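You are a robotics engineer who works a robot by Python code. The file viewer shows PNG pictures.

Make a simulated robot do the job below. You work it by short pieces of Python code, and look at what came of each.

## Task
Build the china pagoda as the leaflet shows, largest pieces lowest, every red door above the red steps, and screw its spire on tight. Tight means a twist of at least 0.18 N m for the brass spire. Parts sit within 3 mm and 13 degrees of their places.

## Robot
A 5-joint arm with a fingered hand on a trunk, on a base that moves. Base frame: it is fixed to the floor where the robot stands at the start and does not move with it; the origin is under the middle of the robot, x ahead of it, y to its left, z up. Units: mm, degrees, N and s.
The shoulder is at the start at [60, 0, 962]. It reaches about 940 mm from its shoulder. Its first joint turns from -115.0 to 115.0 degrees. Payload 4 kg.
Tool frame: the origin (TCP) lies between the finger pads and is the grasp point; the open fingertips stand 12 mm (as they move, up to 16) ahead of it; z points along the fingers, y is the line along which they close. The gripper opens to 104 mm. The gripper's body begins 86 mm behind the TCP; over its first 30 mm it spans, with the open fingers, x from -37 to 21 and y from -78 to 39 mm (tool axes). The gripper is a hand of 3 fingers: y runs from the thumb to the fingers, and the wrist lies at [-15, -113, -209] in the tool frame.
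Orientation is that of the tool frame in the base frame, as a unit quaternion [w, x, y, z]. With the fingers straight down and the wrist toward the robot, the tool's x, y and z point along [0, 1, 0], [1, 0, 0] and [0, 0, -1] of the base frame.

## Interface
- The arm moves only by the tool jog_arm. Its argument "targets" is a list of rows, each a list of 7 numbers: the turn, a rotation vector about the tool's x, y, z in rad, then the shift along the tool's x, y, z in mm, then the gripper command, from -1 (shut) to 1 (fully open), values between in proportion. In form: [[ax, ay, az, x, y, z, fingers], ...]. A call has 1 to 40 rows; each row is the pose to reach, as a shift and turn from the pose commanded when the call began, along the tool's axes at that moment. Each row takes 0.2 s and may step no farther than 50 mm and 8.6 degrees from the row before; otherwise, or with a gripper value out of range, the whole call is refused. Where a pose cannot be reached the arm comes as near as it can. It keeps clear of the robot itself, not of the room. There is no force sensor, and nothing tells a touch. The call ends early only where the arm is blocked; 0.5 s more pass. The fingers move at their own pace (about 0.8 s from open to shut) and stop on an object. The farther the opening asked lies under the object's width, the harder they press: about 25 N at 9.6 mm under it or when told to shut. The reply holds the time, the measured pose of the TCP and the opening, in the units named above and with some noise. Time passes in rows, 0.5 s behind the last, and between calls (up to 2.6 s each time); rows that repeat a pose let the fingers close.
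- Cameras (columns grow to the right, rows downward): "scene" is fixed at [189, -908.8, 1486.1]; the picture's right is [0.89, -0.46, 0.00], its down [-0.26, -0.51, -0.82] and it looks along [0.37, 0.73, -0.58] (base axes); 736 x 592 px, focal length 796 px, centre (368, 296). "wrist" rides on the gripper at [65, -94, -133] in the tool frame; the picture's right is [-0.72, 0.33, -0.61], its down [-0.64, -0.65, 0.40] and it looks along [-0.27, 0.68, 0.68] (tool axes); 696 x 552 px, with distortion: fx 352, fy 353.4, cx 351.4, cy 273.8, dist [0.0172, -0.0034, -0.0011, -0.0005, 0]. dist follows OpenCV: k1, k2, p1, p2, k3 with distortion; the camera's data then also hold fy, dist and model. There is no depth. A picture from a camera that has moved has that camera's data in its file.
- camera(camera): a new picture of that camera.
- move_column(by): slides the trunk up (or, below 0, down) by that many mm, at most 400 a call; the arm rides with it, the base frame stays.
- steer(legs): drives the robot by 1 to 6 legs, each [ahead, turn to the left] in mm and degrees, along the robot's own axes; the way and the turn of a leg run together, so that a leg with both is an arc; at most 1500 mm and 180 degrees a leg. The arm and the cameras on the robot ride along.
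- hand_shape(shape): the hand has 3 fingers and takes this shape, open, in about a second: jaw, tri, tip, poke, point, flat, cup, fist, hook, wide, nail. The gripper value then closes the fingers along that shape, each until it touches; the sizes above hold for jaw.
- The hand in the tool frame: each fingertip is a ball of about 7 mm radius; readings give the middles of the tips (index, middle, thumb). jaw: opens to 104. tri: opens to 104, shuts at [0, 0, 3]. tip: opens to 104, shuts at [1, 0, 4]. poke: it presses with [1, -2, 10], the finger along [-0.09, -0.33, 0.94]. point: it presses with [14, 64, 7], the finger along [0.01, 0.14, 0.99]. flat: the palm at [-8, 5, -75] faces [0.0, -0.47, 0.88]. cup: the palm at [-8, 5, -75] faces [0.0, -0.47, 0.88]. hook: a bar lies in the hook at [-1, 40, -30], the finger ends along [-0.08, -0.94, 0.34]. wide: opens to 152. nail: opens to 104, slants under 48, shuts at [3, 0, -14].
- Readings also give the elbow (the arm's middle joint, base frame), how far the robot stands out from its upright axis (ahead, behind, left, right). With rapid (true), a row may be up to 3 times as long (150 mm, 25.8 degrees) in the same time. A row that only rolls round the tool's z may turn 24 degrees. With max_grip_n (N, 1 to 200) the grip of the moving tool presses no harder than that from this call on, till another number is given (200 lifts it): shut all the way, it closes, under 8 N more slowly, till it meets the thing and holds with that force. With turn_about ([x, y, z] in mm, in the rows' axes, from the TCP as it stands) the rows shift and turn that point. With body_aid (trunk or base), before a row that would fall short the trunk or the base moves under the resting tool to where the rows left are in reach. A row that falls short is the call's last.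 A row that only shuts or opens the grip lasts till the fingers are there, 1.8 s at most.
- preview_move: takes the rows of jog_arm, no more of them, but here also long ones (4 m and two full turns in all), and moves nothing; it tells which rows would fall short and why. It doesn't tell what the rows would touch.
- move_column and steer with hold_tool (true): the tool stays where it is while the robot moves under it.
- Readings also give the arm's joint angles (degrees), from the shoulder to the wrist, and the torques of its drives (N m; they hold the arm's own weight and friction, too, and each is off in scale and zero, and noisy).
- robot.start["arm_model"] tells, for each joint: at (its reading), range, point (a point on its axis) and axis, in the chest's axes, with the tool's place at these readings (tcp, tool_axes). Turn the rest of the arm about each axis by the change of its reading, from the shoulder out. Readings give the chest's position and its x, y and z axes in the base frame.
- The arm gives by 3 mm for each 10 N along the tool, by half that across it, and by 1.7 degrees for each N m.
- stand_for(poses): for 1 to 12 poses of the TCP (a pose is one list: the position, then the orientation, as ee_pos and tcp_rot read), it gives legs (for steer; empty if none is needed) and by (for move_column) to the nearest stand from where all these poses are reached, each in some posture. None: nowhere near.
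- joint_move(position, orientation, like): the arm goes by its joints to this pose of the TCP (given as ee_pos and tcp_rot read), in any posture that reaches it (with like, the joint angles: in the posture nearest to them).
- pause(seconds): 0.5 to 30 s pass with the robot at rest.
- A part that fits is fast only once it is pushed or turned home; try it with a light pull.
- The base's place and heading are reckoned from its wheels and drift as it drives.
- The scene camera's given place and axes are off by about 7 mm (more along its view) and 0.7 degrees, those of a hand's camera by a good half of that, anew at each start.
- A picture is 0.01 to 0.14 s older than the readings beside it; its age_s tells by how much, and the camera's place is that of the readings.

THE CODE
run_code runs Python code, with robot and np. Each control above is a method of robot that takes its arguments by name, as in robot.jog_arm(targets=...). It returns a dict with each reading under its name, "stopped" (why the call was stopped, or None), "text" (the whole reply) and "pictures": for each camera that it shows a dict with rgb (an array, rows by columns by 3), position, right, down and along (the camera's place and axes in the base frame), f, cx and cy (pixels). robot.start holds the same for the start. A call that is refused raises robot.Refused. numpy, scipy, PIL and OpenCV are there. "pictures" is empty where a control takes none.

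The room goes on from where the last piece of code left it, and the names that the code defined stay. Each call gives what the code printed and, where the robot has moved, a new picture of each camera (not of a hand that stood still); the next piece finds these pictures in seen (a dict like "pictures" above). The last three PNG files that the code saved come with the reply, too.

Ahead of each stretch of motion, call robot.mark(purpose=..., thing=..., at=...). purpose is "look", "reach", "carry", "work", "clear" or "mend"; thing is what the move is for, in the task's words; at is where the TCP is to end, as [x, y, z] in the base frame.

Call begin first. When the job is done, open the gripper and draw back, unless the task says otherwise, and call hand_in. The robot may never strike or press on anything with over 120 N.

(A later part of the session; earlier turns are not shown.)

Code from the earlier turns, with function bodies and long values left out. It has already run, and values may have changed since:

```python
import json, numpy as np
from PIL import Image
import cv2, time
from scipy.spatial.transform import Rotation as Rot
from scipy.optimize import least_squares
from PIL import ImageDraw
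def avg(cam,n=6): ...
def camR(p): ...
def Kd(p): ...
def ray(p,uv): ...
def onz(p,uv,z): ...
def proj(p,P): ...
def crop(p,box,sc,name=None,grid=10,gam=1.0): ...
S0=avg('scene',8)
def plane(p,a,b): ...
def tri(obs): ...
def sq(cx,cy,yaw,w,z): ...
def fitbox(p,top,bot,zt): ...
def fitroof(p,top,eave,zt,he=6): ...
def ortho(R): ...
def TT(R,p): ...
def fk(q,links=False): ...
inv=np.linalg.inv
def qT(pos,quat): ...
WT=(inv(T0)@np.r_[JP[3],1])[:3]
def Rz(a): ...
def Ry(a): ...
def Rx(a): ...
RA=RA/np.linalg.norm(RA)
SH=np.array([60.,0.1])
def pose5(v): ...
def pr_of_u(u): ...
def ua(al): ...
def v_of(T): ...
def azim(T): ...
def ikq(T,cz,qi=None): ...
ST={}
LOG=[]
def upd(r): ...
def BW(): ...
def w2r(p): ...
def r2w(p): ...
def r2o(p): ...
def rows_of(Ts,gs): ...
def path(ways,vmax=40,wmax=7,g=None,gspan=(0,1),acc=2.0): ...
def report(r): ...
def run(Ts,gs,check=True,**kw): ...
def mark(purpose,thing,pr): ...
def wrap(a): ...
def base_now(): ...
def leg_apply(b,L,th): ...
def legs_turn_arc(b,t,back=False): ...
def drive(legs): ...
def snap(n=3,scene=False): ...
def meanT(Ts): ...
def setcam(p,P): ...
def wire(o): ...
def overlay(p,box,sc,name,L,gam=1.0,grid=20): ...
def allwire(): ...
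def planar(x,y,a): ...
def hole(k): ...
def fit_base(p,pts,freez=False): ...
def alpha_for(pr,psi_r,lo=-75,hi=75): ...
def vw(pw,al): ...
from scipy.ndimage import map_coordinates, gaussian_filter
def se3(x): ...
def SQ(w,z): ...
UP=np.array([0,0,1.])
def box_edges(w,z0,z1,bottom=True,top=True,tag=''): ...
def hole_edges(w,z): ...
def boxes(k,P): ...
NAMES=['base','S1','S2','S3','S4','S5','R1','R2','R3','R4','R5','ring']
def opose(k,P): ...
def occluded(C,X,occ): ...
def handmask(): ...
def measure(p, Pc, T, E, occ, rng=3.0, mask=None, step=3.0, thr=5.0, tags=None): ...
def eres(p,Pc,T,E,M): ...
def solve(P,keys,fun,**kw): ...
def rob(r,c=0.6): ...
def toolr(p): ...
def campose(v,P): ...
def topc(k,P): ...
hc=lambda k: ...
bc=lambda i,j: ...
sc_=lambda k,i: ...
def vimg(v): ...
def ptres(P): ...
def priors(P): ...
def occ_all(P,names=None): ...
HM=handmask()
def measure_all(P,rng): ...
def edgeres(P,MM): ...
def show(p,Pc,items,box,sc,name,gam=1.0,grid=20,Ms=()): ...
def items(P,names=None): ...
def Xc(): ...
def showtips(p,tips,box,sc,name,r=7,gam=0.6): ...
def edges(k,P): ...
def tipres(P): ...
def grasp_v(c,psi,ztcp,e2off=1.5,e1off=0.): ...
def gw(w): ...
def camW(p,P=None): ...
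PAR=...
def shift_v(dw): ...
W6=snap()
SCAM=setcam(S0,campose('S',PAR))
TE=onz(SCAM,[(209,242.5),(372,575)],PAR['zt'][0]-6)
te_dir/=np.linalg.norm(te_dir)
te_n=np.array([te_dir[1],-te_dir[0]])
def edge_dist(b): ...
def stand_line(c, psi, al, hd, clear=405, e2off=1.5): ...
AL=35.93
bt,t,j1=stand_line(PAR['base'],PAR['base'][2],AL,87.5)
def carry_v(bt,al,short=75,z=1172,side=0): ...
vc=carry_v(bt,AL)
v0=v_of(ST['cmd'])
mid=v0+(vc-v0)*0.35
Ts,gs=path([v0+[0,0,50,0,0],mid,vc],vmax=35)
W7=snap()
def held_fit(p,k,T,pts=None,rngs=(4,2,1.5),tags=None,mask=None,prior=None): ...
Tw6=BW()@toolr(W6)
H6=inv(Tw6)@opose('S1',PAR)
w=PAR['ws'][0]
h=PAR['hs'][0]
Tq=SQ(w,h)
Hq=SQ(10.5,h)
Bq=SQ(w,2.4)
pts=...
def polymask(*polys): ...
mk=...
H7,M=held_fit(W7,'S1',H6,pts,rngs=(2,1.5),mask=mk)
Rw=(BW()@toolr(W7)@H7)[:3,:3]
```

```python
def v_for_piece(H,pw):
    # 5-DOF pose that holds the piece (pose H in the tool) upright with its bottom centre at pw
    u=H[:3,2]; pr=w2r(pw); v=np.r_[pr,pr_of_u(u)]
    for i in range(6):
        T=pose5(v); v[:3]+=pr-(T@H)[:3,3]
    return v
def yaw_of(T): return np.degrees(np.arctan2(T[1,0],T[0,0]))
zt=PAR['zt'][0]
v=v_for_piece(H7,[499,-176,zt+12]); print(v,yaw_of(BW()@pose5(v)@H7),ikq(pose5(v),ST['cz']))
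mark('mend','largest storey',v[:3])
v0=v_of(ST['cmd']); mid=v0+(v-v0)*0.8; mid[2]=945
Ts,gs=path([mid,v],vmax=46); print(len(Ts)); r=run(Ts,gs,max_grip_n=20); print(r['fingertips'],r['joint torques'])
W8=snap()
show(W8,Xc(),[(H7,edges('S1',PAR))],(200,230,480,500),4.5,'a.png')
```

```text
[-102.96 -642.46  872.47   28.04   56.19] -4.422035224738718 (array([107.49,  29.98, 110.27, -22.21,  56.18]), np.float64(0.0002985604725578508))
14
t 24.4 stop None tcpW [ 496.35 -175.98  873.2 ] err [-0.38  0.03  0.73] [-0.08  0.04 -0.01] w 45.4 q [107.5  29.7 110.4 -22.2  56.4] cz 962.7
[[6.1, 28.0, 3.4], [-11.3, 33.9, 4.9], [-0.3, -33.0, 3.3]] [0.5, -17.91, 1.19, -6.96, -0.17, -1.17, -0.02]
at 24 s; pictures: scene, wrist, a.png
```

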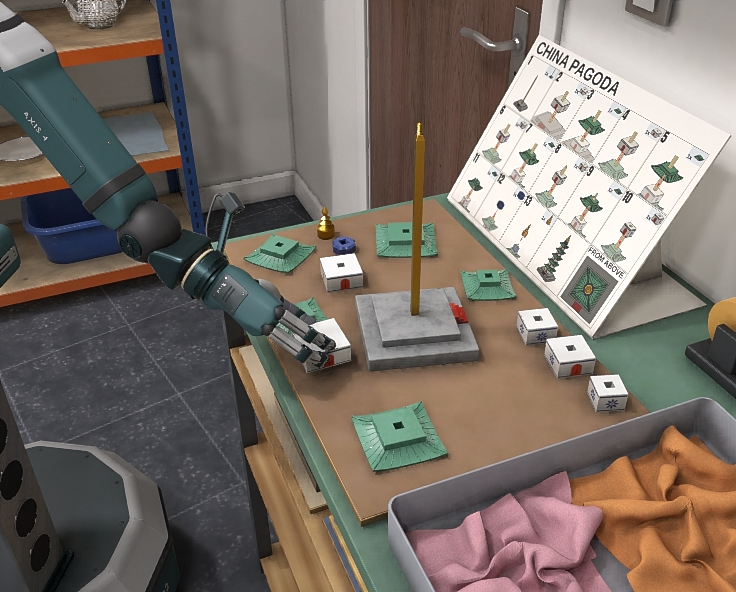

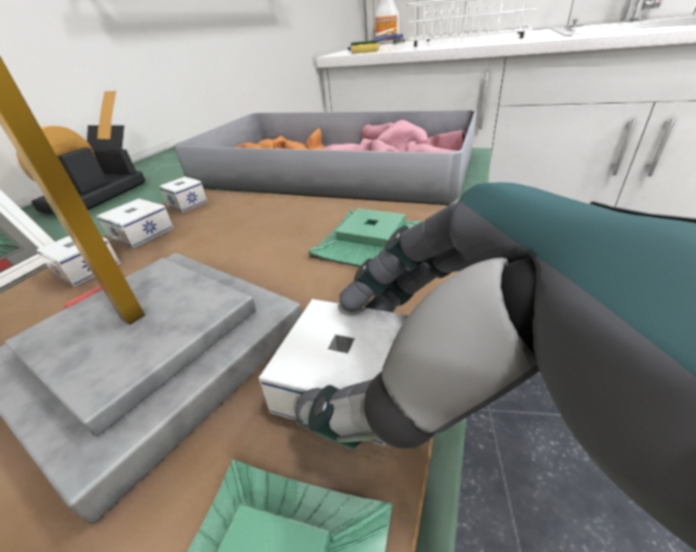

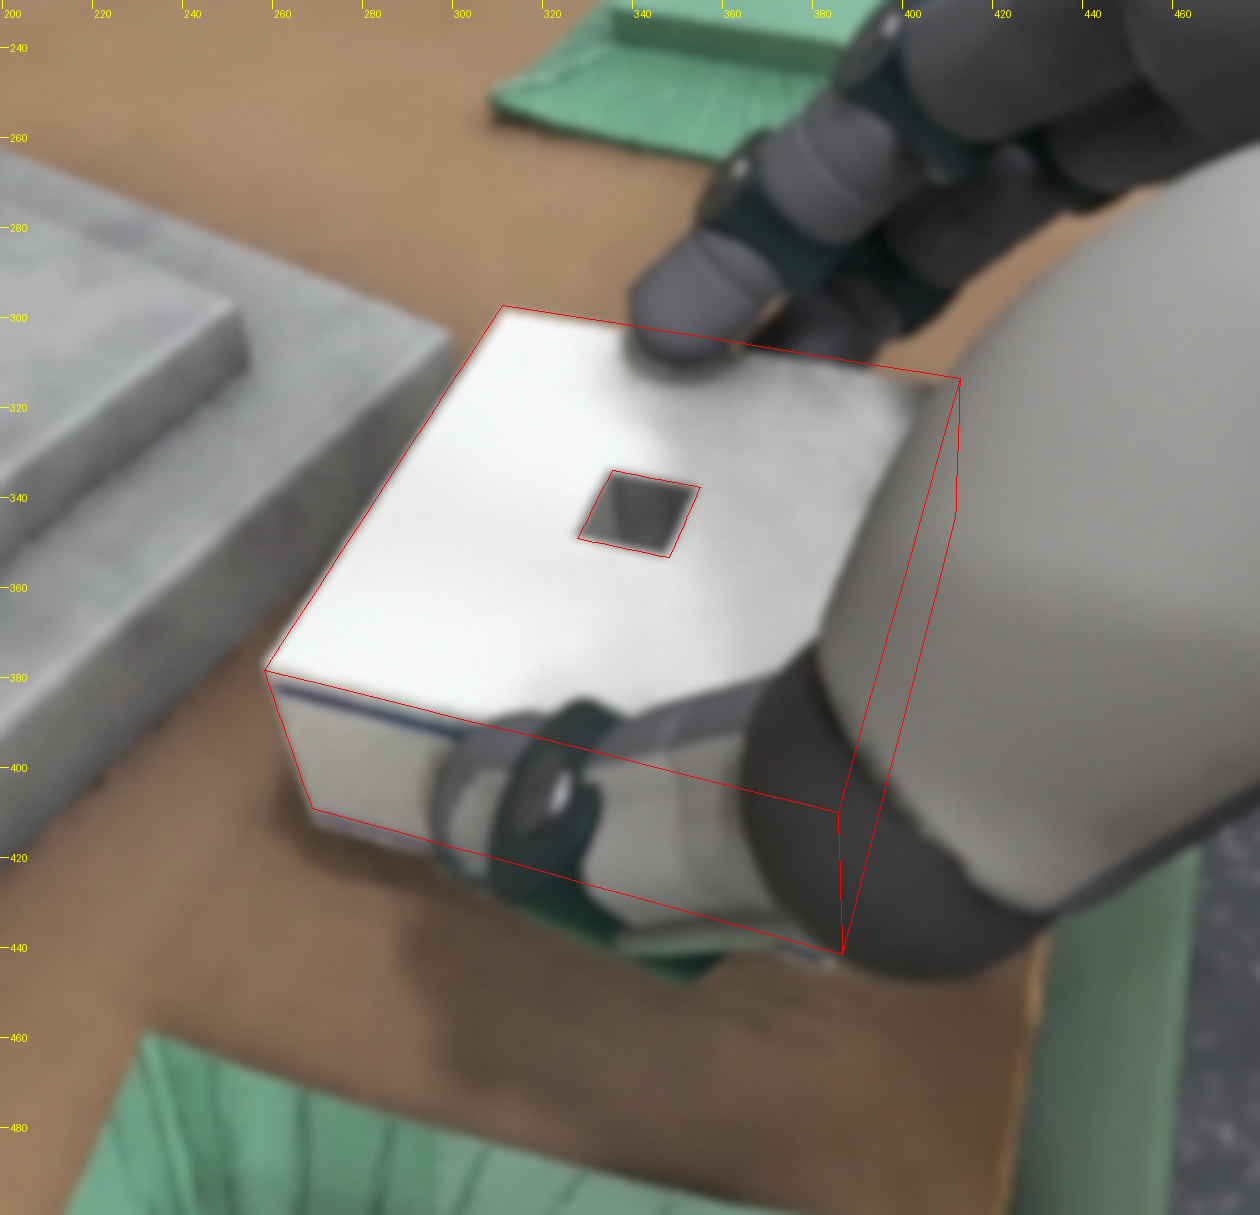

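```python
S8=avg('scene',6)
def ballwire(cam,c,r,box,sc,d,col=(0,255,255)):
    v=c-cam['position']; v/=np.linalg.norm(v); a=np.cross(v,[1,0,0]); a/=np.linalg.norm(a); b=np.cross(v,a)
    th=np.linspace(0,2*np.pi,40); uv=proj(cam,c+r*(np.outer(np.cos(th),a)+np.outer(np.sin(th),b)))
    d.line([tuple(u) for u in (uv-box[:2]+.5)*sc],fill=col)
def show2(p,Pc,its,balls,box,sc,name,gam=.8,Ms=()):
    show(p,Pc,its,box,sc,name,gam=gam,grid=10,Ms=Ms); im=Image.open(name); d=ImageDraw.Draw(im)
    for c in balls: ballwire(setcam(p,Pc),np.array(c),7,box,sc,d)
    im.save(name)
def localize(p,names,x0=None,rngs=(5,2.5,1.5),mask=None,stack=(),free=True,verbose=True):
    # base pose (and tool noise) from the parts' edges in one wrist picture
    x=np.r_[base_now() if x0 is None else x0,np.zeros(6)]; occ=occ_all(PAR,names)+list(stack); Tr=toolr(p); X=Xc()
    cp=lambda x: planar(*x[:3])@Tr@se3(x[3:])@X
    EE={k:edges(k,PAR) for k in names}; TT_={k:opose(k,PAR) for k in names}
    for rng in rngs:
        MM={k:measure(p,cp(x),TT_[k],EE[k],occ,rng=rng,mask=HM if mask is None else mask) for k in names}; MM={k:M for k,M in MM.items() if len(M)}
        ef=lambda x:np.concatenate([eres(p,cp(x),TT_[k],EE[k],M) for k,M in MM.items()])
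        r=least_squares(lambda x:np.r_[rob(ef(x),max(.5,rng/4))/.8,x[3:]/[.1,.1,.1,.1,.1,.1]*[.25,.25,.25,1,1,1]],x); x=r.x
    e=ef(x)
    if verbose: print('loc',x[:3],'noise',x[3:],'n',len(e),'med',round(np.median(np.abs(e)),3))
    return x,cp(x),MM
others=[k for k in NAMES if k!='S1']
mk8=HM|polymask([(305,290),(250,380),(262,425),(400,455),(420,300)])
x,Pc8,MM8=localize(W8,others,mask=mk8)
Tw8=Pc8@inv(Xc()); H8,M=held_fit(W8,'S1',H7,rngs=(2,1.5),mask=mk); print(H8,(Tw8@H8))
show2(S8,campose('S',PAR),[(Tw8@H8,edges('S1',PAR))],W8['tips']@Tw8[:3,:3].T+Tw8[:3,3],(260,290,370,390),11,'a.png')
crop(S8,(260,290,370,390),11,'b.png',gam=.7)
```

```text
loc [ 40.21 288.39  53.59] noise [ 0.64  0.09 -0.58  0.01  0.06  0.02] n 810 med 0.2
[[  0.66   0.08   0.75 -18.37]
 [ -0.02  -0.99   0.12  -2.91]
 [  0.75  -0.09  -0.65  20.03]
 [  0.     0.     0.     1.  ]] [[   1.      0.09    0.02  498.7 ]
 [  -0.09    1.     -0.02 -175.63]
 [  -0.02    0.01    1.    846.61]
 [   0.      0.      0.      1.  ]]
at 24 s; pictures: a.png, b.png
```

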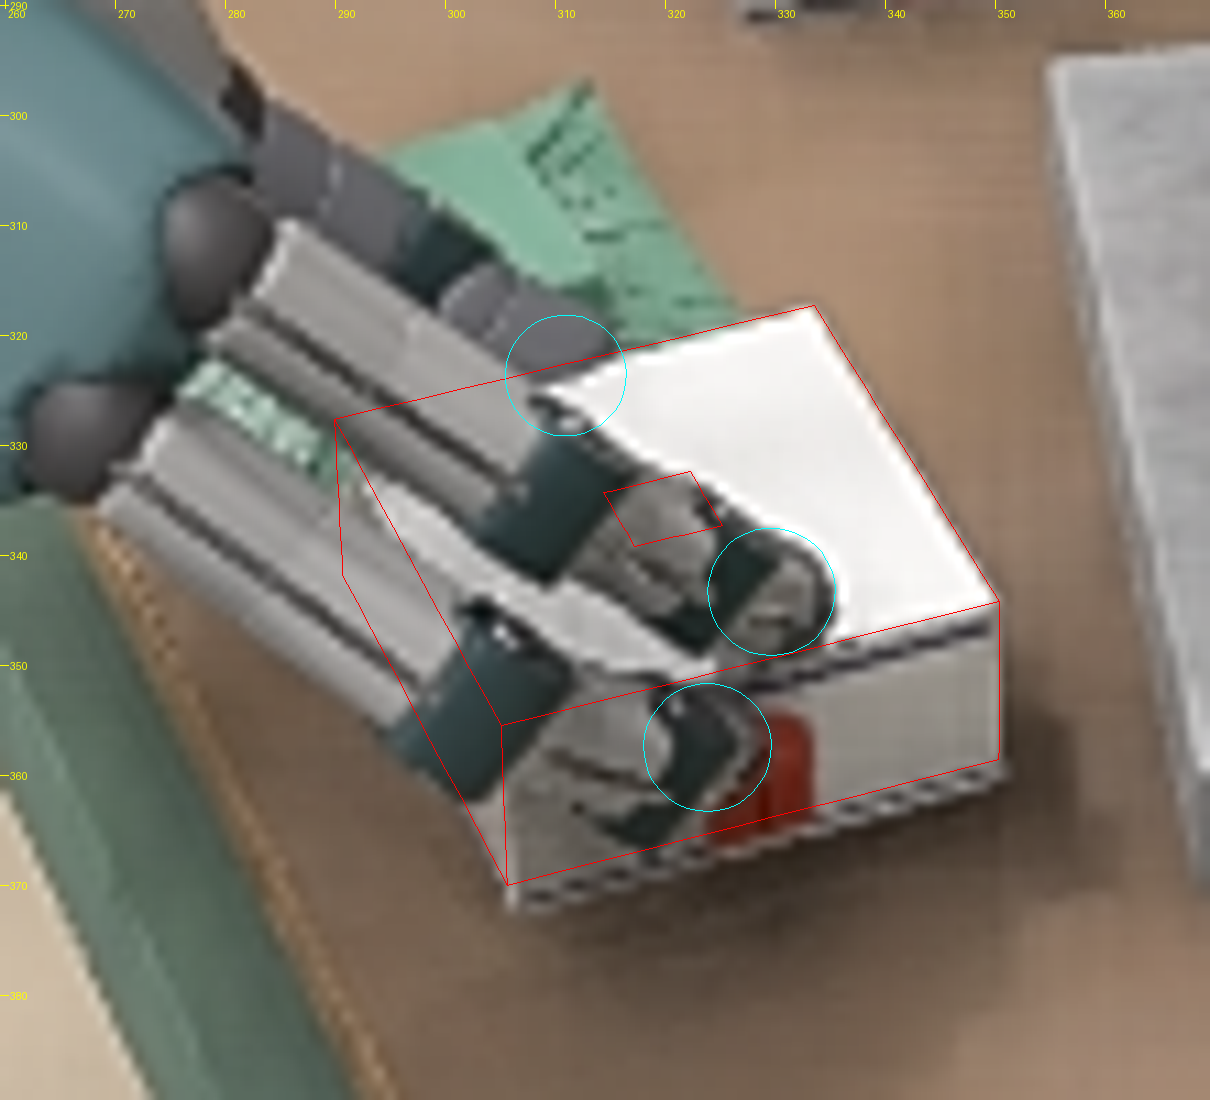

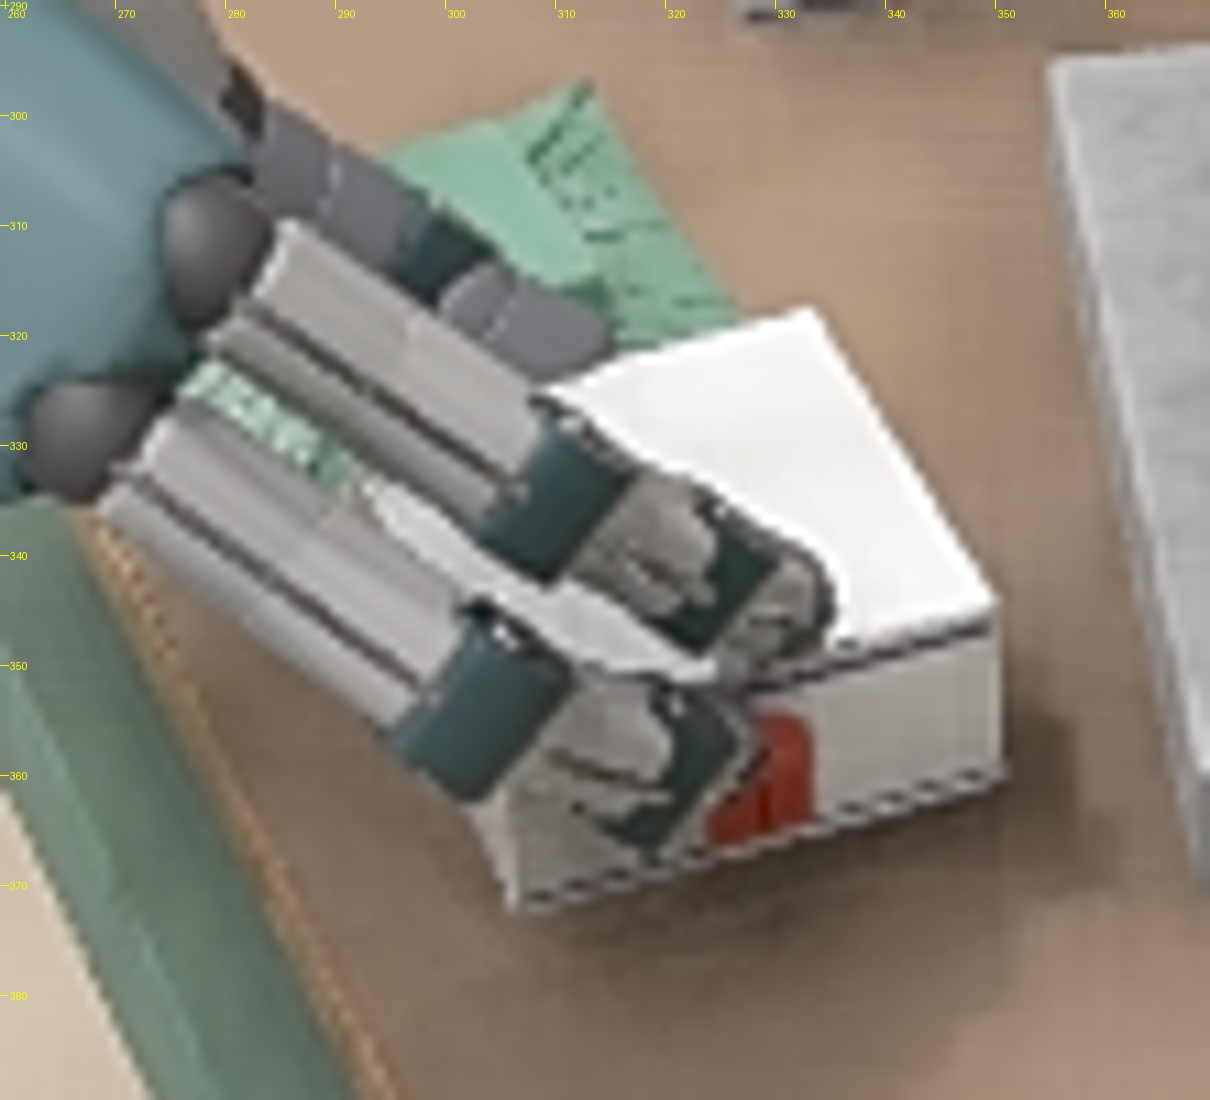

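```python
ST['D']=planar(*x[:3])@inv(ST['B'])
dz=zt-(Tw8@H8)[2,3]; print(dz)
v1=shift_v([0,0,dz-0.3])
Ts,gs=path([v1],vmax=6); Ts.append(Ts[-1]); gs.append(gw(73)); r=run(Ts,gs); print(r['fingertips'])
W9=snap(); x,Pc9,MM9=localize(W9,others,mask=mk8)
def refit_obj(p,Pc,k,rngs=(5,2.5,1.5),mask=None,freez=False,tags=None):
    x=np.r_[PAR[k],0.]; E=edges(k,PAR); z0=PAR['zt'][0]
    Tf=lambda x:TT(Rz(x[2]),[x[0],x[1],z0+x[3]])
    for rng in rngs:
        M=measure(p,Pc,Tf(x),E,[(Tf(x),boxes(k,PAR))],rng=rng,mask=HM if mask is None else mask,step=1.5,tags=tags)
        r=least_squares(lambda x:np.r_[rob(eres(p,Pc,Tf(x),E,M),max(.5,rng/4))/.5,x[3]/(10 if freez else .01)],x); x=r.x
    print(k,x,'n',len(M),'med',round(np.median(np.abs(eres(p,Pc,Tf(x),E,M))),3)); return x,M
PAR['S1']=np.array([499,-176,-5.])
xs,M=refit_obj(W9,Pc9,'S1',freez=True); xs,M=refit_obj(W9,Pc9,'S1'); PAR['S1']=xs[:3]
show(W9,Pc9,items(PAR),(200,230,480,500),4.5,'a.png',Ms=[M])
```

```text
-12.946583035036952
t 26.7 stop None tcpW [ 494.99 -176.35  860.  ] err [-1.1   0.67  0.78] [-0.14  0.18  0.1 ] w 74.3 q [107.5  31.4 110.5 -23.9  56.3] cz 962.7
[[6.6, 45.0, 4.4], [-11.2, 42.7, 3.6], [-0.6, -46.2, 2.0]]
loc [ 40.07 287.68  53.67] noise [-0.07 -0.01  0.06  0.03 -0.05  0.03] n 821 med 0.207
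S1 [ 498.77 -176.95   -3.97    0.19] n 225 med 0.182
S1 [ 498.88 -177.08   -3.99    0.  ] n 224 med 0.195
at 27 s; pictures: scene, wrist, a.png
```

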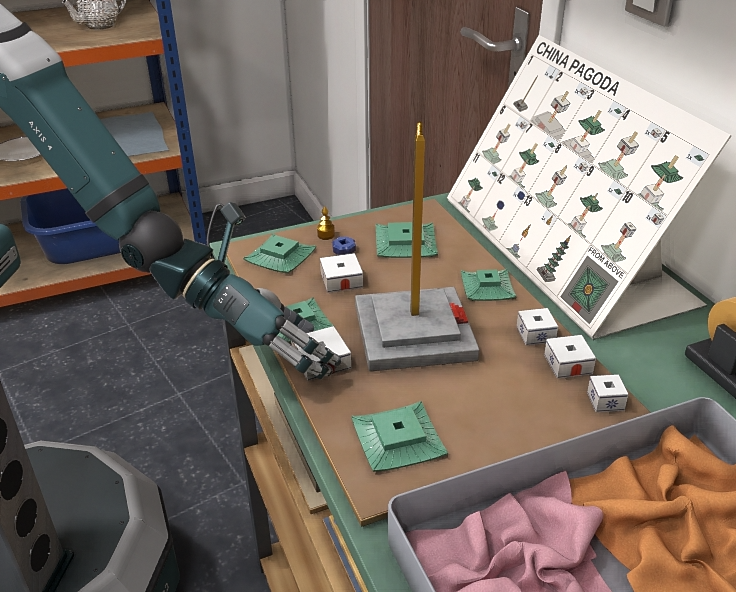

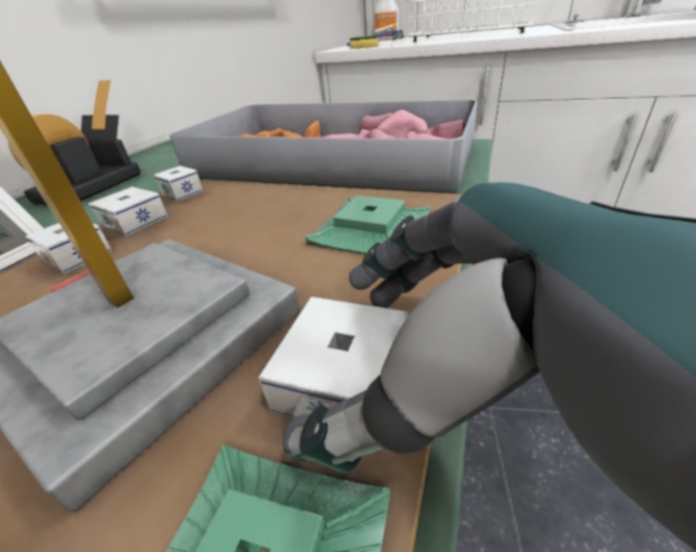

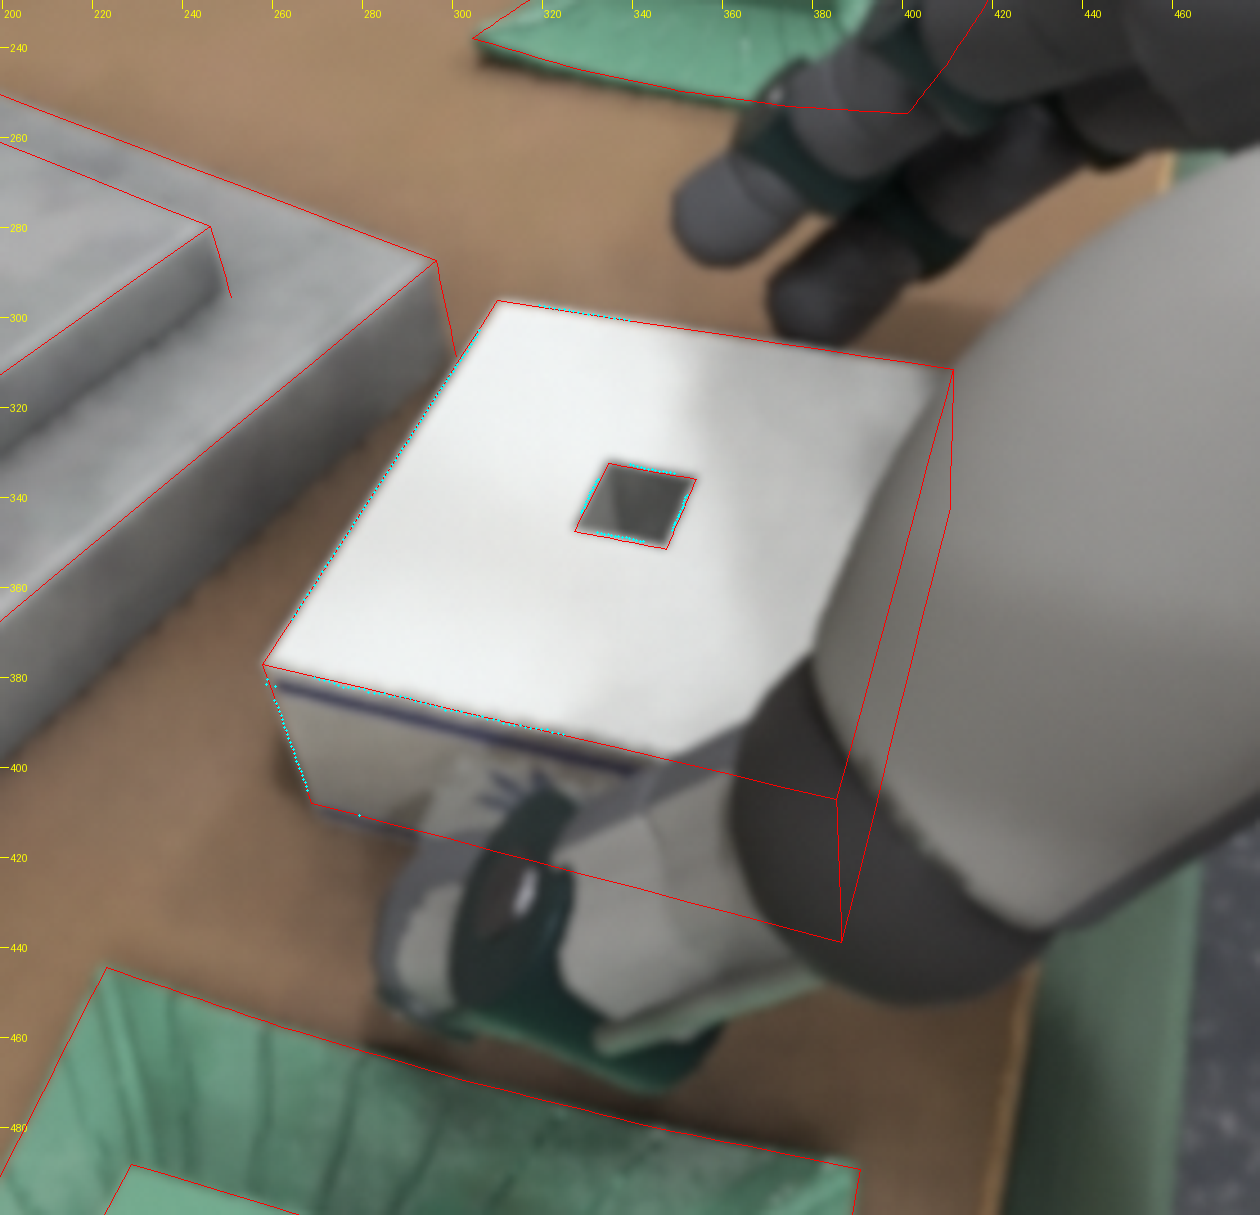

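```python
ST['D']=planar(*x[:3])@inv(ST['B'])
v,al=grasp_v(PAR['S1'],-92.0,zt+18.7); print(al)
v[:3]-=[-0.9,0.3,0.8]
mark('mend','largest storey',v[:3])
Ts,gs=path([v],vmax=8,wmax=5,g=gw(71)); Ts+=[Ts[-1]]*3; gs+=[-1]*3
r=run(Ts,gs,max_grip_n=20); print(r['fingertips'])
W10=snap()
x,Pc,_=localize(W10,others,mask=mk8); xs,M=refit_obj(W10,Pc,'S1'); H10=inv(Pc@inv(Xc()))@TT(Rz(xs[2]),[xs[0],xs[1],zt]); Hi=inv(H10); print(W10['tips']@Hi[:3,:3].T+Hi[:3,3])
Ts,gs=path([shift_v([0,0,16])],vmax=6); r=run(Ts,gs); print(r['fingertips'])
W11=snap()
show(W11,Xc(),[(H10,edges('S1',PAR))],(200,230,480,500),4.5,'a.png')
```

```text
36.43883013947238
t 29.8 stop None tcpW [ 496.75 -175.74  851.9 ] err [-0.23  1.5   0.33] [ 0.13  0.18 -0.05] w 50.7 q [107.3  31.4 103.   -4.5  51. ] cz 962.7
[[5.9, 32.5, 4.4], [-10.7, 32.9, 4.2], [0.5, -34.2, 3.3]]
loc [ 41.32 289.23  53.51] noise [ 0.36 -0.   -0.48 -0.05 -0.03 -0.04] n 882 med 0.169
S1 [ 498.5  -174.14   -4.06   -0.  ] n 248 med 0.216
[[  7.48 -33.67  19.15]
 [ -5.94 -34.55   9.4 ]
 [  0.13  32.81  16.76]]
t 31.3 stop None tcpW [ 496.52 -176.53  868.7 ] err [-1.01  1.36  1.13] [-0.02  0.18  0.02] w 50.8 q [107.4  29.8 102.4  -2.4  50.9] cz 962.7
[[5.9, 32.5, 4.4], [-10.7, 32.9, 4.2], [0.5, -34.2, 3.3]]
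at 31 s; pictures: scene, wrist, a.png
```

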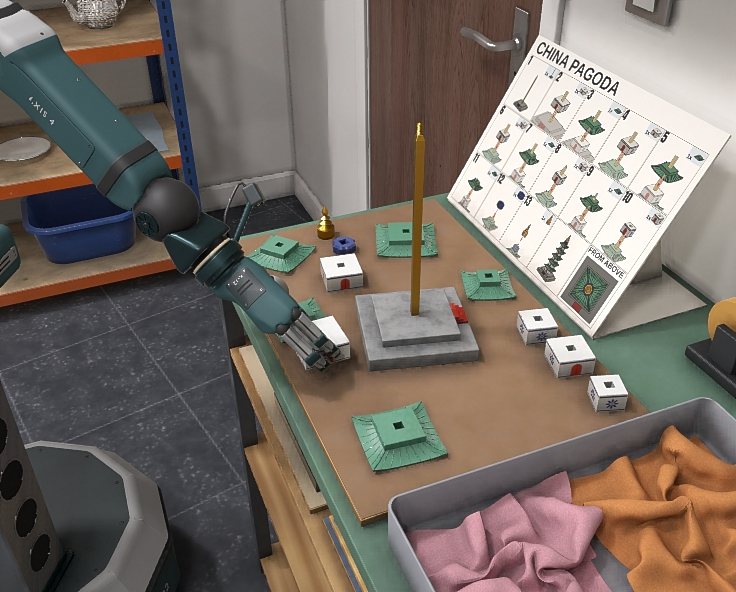

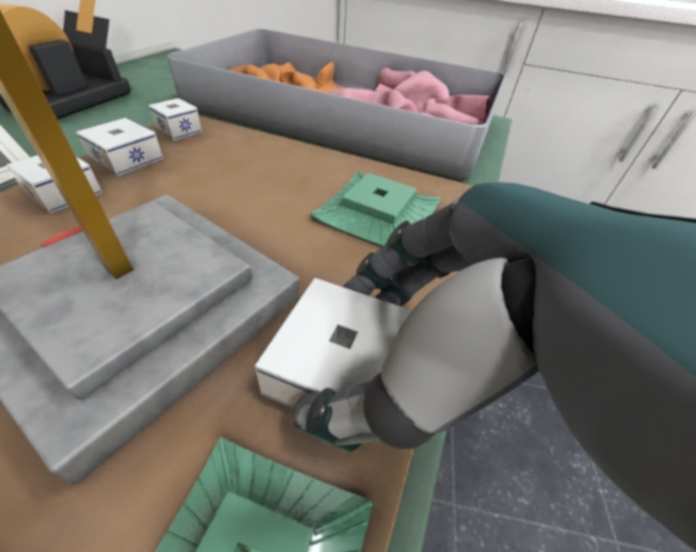

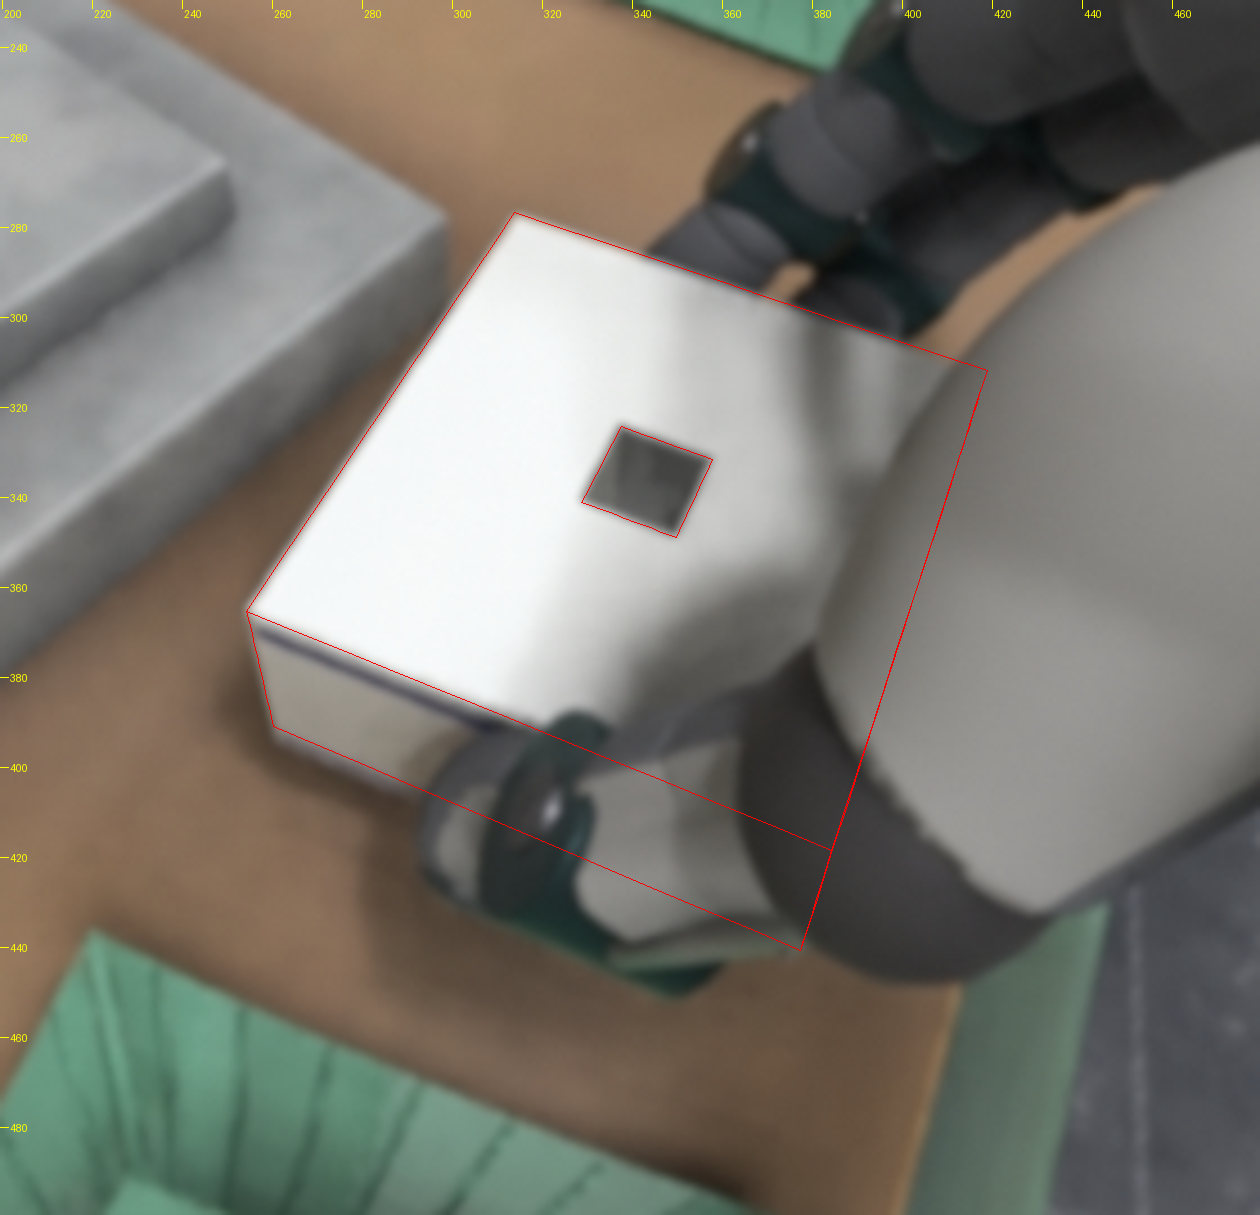

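```python
def stand_for_tool(Tw,hd,clear=405):
    R=Tw[:3,:3]; w=(R@WT+Tw[:3,3])[:2]; rr=(R@RA)[:2]; rr/=np.linalg.norm(rr)
    h=np.array([np.cos(np.radians(hd)),np.sin(np.radians(hd))])
    ts=np.arange(150,900,1.); ds=np.array([edge_dist(w-rr*t-60*h) for t in ts]); t=ts[np.argmax(ds>=clear)]
    return np.r_[w-rr*t-60*h,hd],t,hd-np.degrees(np.arctan2(rr[1],rr[0]))
def rodT(z,k=0): b=PAR['base']; return TT(Rz(b[2]+90*k),[b[0],b[1],z])
ZTIP=zt+PAR['rod'][2]; print(ZTIP)
def carry_for(bt,H,short=75,above=22):
    p=(inv(planar(*bt))@np.r_[PAR['base'][:2],ZTIP+above,1])[:3]; d=p[:2]-SH; d/=np.linalg.norm(d); p[:2]-=short*d
    v=np.r_[p,pr_of_u(H[:3,2])]
    for i in range(5): v[:3]+=p-(pose5(v)@H)[:3,3]
    return v
HELD=H10
bt,t,j1=stand_for_tool(rodT(1100,1)@inv(HELD),87.5); print(bt,t,j1)
vc=carry_for(bt,HELD); v0=v_of(ST['cmd'])
robot.mark(purpose='carry',thing='largest storey',at=[631,-182,882])
mid=v0+(vc-v0)*0.3; mid[2]=1040
Ts,gs=path([v0+[0,0,40,0,0],mid,vc],vmax=38); r=run(Ts,gs); print(r['fingertips'])
assert abs(r['width']-50.8)<1.5
legs=legs_turn_arc(base_now(),bt,back=True); print(legs)
b_before=base_now(); r=drive(legs)
W12=snap()
show(W12,camW(W12),items(PAR,others)+[(BW()@toolr(W12)@HELD,edges('S1',PAR))],(0,0,696,552),2,'a.png',grid=50)
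```

```text
1128.4897720045797
[   0.32 -521.66   87.5 ] 513.0 66.70927981882745
t 35.5 stop None tcpW [ 682.32  231.28 1171.4 ] err [ 2.99 -1.44  1.78] [ 0.24  0.   -0.18] w 50.1 q [66.8  8.2 81.9 39.7 51.1] cz 962.7
[[5.8, 31.8, 3.4], [-10.6, 32.5, 3.4], [0.5, -34.2, 3.3]]
[[0, 33.2144550449419], [-810.419980944151, 0.6231139998936897]]
aim [   0.32 -521.66   87.5 ] odo [  22.3  -536.09   89.64] stop None
t 41.5 stop None tcpW [ 573.2  -202.06 1170.2 ] err [5.48 0.64 0.58] [ 0.19  0.12 -0.2 ] w 48.8 q [66.7  8.1 82.  39.7 51.2] cz 962.2
at 42 s; pictures: scene, wrist, a.png
```

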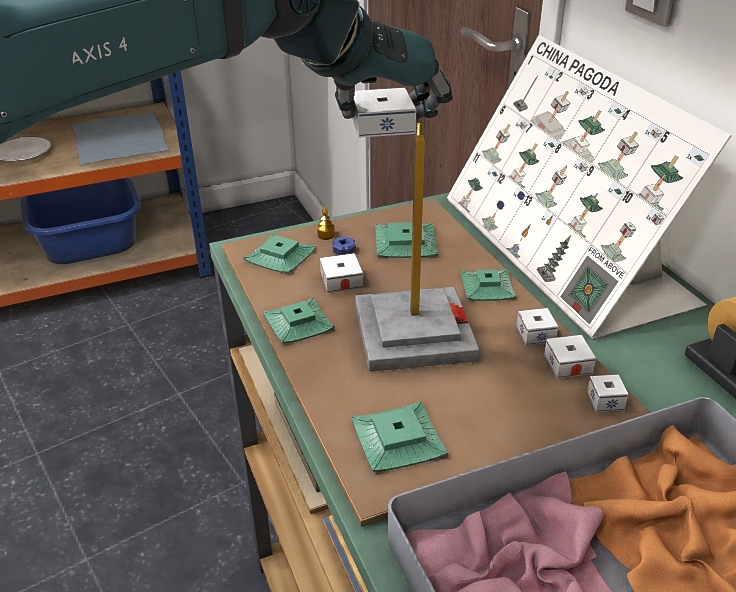

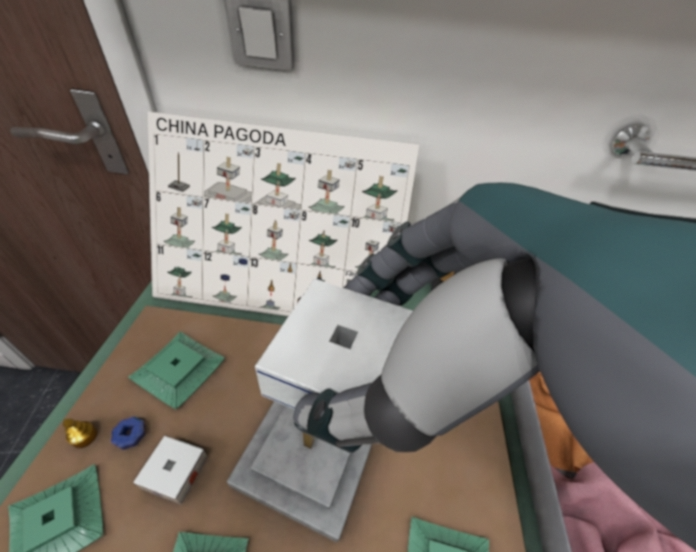

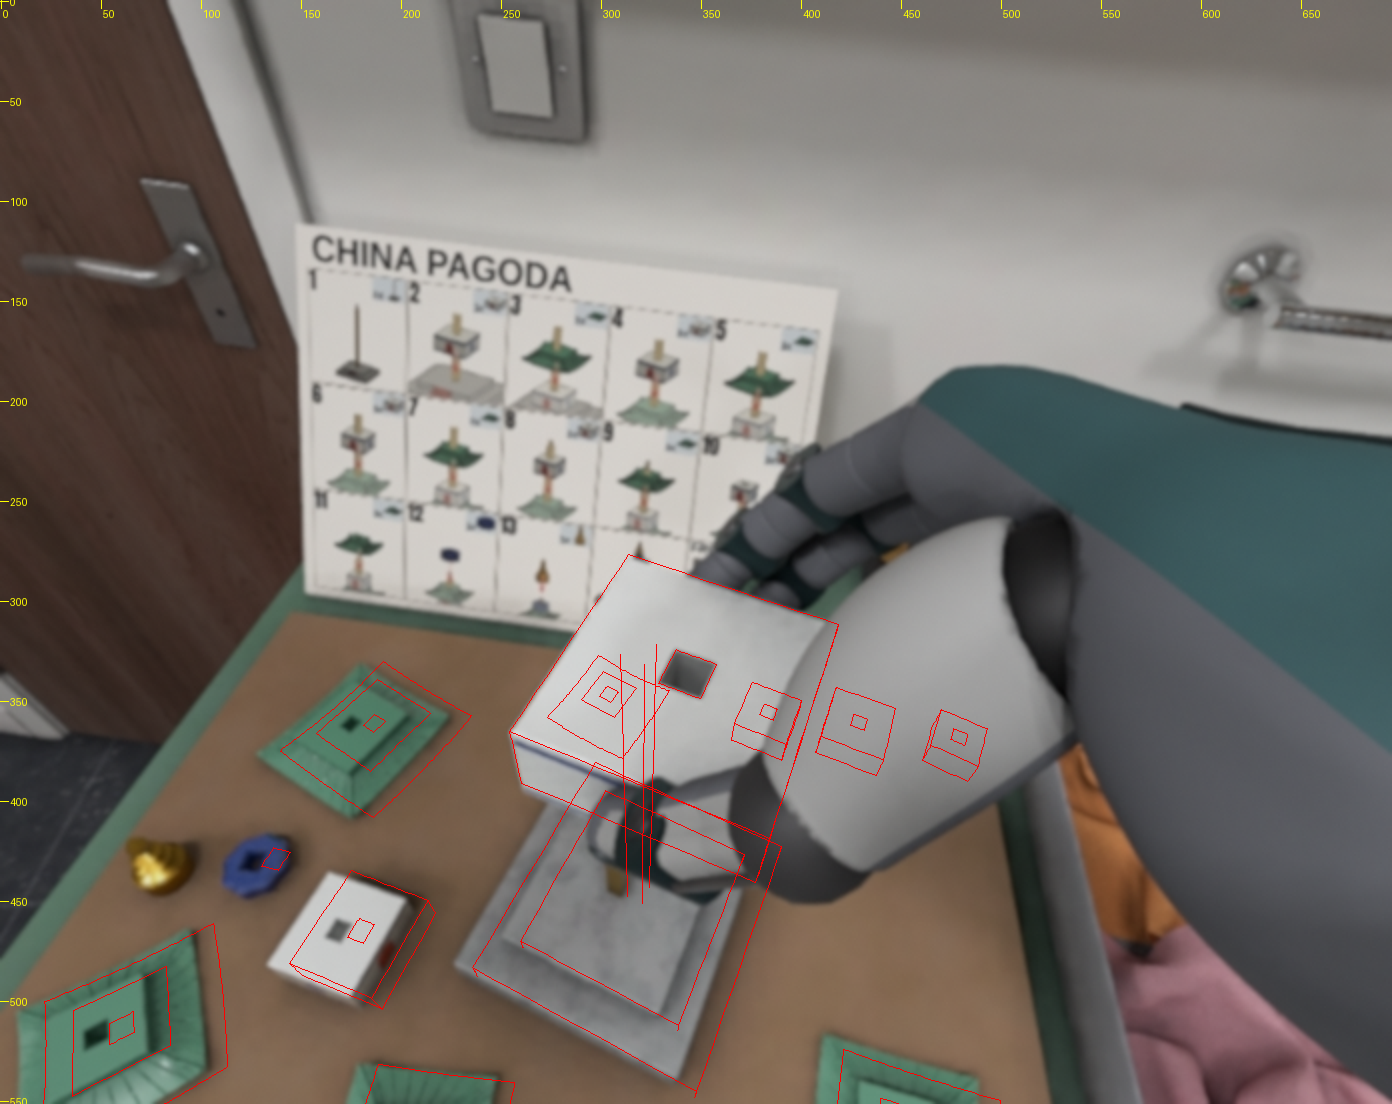

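```python
from scipy.optimize import minimize
def coarse(p,names,x0,mask,span=30,aspan=4,stack=()):
    Tr=toolr(p)@Xc(); c0=(planar(*x0)@Tr)[:3,3]; occ=occ_all(PAR,names)+list(stack); X=[];Dv=[]
    for k in names:
        T=opose(k,PAR)
        for a,b,n1,n2,tag in edges(k,PAR):
            if tag in('v','b'): continue
            A=T[:3,:3]@a+T[:3,3]; B=T[:3,:3]@b+T[:3,3]; v=(c0-(A+B)/2)@T[:3,:3]
            if max(v@n1,v@n2)<0: continue
            n=max(2,int(np.linalg.norm(B-A)/6)); Q=A+np.outer((np.arange(n)+.5)/n,B-A); Q=Q[~occluded(c0,Q,occ)]
            X+=list(Q); Dv+=[(B-A)/np.linalg.norm(B-A)]*len(Q)
    X=np.array(X); Dv=np.array(Dv); P0_=planar(*x0)@Tr; cc=(X-c0)@P0_[:3,:3]; ok=(cc[:,2]>30)&(np.hypot(cc[:,0],cc[:,1])<1.35*cc[:,2]); X=X[ok]; Dv=Dv[ok]
    cam=setcam(p,P0_); dd=proj(cam,X+Dv*.1)-proj(cam,X); dd/=np.linalg.norm(dd,axis=1)[:,None]; nn=np.c_[-dd[:,1],dd[:,0]]
    piv=X.mean(0); piv[2]=0
    def Bof(d): return TT(np.eye(3),piv)@planar(*d)@TT(np.eye(3),-piv)@planar(*x0)
    I=p['rgb'].astype(np.float32); G={}
    for sg in(2.5,1.2):
        gx=gaussian_filter(I,(sg,sg,0),order=(0,1,0)); gy=gaussian_filter(I,(sg,sg,0),order=(1,0,0)); gx[mask]=0; gy[mask]=0; G[sg]=(gx,gy)
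    def score(d,sg):
        uv=proj(setcam(p,Bof(d)@Tr),X); gx,gy=G[sg]
        mx,my=uv[:,0].astype(np.float32)[None],uv[:,1].astype(np.float32)[None]
        g=cv2.remap(gx,mx,my,cv2.INTER_LINEAR)[0]*nn[:,:1]+cv2.remap(gy,mx,my,cv2.INTER_LINEAR)[0]*nn[:,1:]
        return -np.mean(np.minimum(np.linalg.norm(g,axis=1),25/sg))
    C=[(a,b,c) for a in np.arange(-span,span+1,4.) for b in np.arange(-span,span+1,4.) for c in np.arange(-aspan,aspan+.1,1.5)]
    sc=np.array([score(d,2.5) for d in C]); best=[]
    for i in np.argsort(sc)[:5]:
        r=minimize(score,C[i],args=(1.2,),method='Nelder-Mead',options=dict(initial_simplex=np.array(C[i])+np.r_[np.zeros((1,3)),np.diag([2,2,.7])],xatol=.1,fatol=.01)); best.append((r.fun,r.x))
    f,d=min(best,key=lambda a:a[0]); B=Bof(d); print('coarse',d,np.round(sorted(b[0] for b in best),1))
    return np.array([B[0,3],B[1,3],yaw_of(B)])
def piece_mask(p,H,k,grow=6):
    P=np.concatenate([np.r_[SQ(w,z0),SQ(w,z1)] for w,z0,z1 in boxes(k,PAR)+([(PAR['we'][int(k[1])-1],0,6)] if k[0]=='R' else [])])
    uv=proj(setcam(p,Xc()),P@H[:3,:3].T+H[:3,3]); m=polymask(cv2.convexHull(uv.astype(np.int32))[:,0])
    return cv2.dilate(m.astype(np.uint8),np.ones((2*grow+1,)*2,np.uint8))>0
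mk12=HM|piece_mask(W12,HELD,'S1')
x0=coarse(W12,others,base_now(),mk12); x,Pc12,MM=localize(W12,others,x0,rngs=(2.5,1.5),mask=mk12)
DRV=[(b_before,legs,base_now(),x[:3])]
ST['D']=planar(*x[:3])@inv(ST['B'])
mkS=polymask([(696,200),(450,190),(400,310),(372,372),(318,380),(288,398),(286,432),(350,460),(420,455),(696,552)])
H12,M=held_fit(W12,'S1',HELD,rngs=(2,1.5),mask=mkS); d=inv(HELD)@H12; print('in hand change',d[:3,3],np.degrees(Rot.from_matrix(d[:3,:3]).as_rotvec()))
Tw=Pc12@inv(Xc()); print(Tw@H12, yaw_of(Tw@H12))
S12=avg('scene',4)
show(W12,Pc12,items(PAR,others)+[(Tw@H12,edges('S1',PAR))],(0,250,500,552),2.8,'a.png',grid=50,Ms=list(MM.values())+[M])
show2(S12,campose('S',PAR),[(Tw@H12,edges('S1',PAR))]+items(PAR,['base']),[],(330,60,460,170),10,'b.png')
```

```text
coarse [ -2.3  -12.86  -1.54] [-6.3 -6.3 -6.3 -6.3 -6.3]
loc [   9.78 -532.54   88.12] noise [-0.01 -0.    0.01 -0.01 -0.   -0.01] n 349 med 0.148
in hand change [-0.94  0.94  0.45] [ 1.43  2.   -0.3 ]
[[   0.33   -0.94    0.03  567.33]
 [   0.94    0.33    0.02 -212.65]
 [  -0.03    0.03    1.   1151.94]
 [   0.      0.      0.      1.  ]] 70.62264246689854
at 42 s; pictures: a.png, b.png
```

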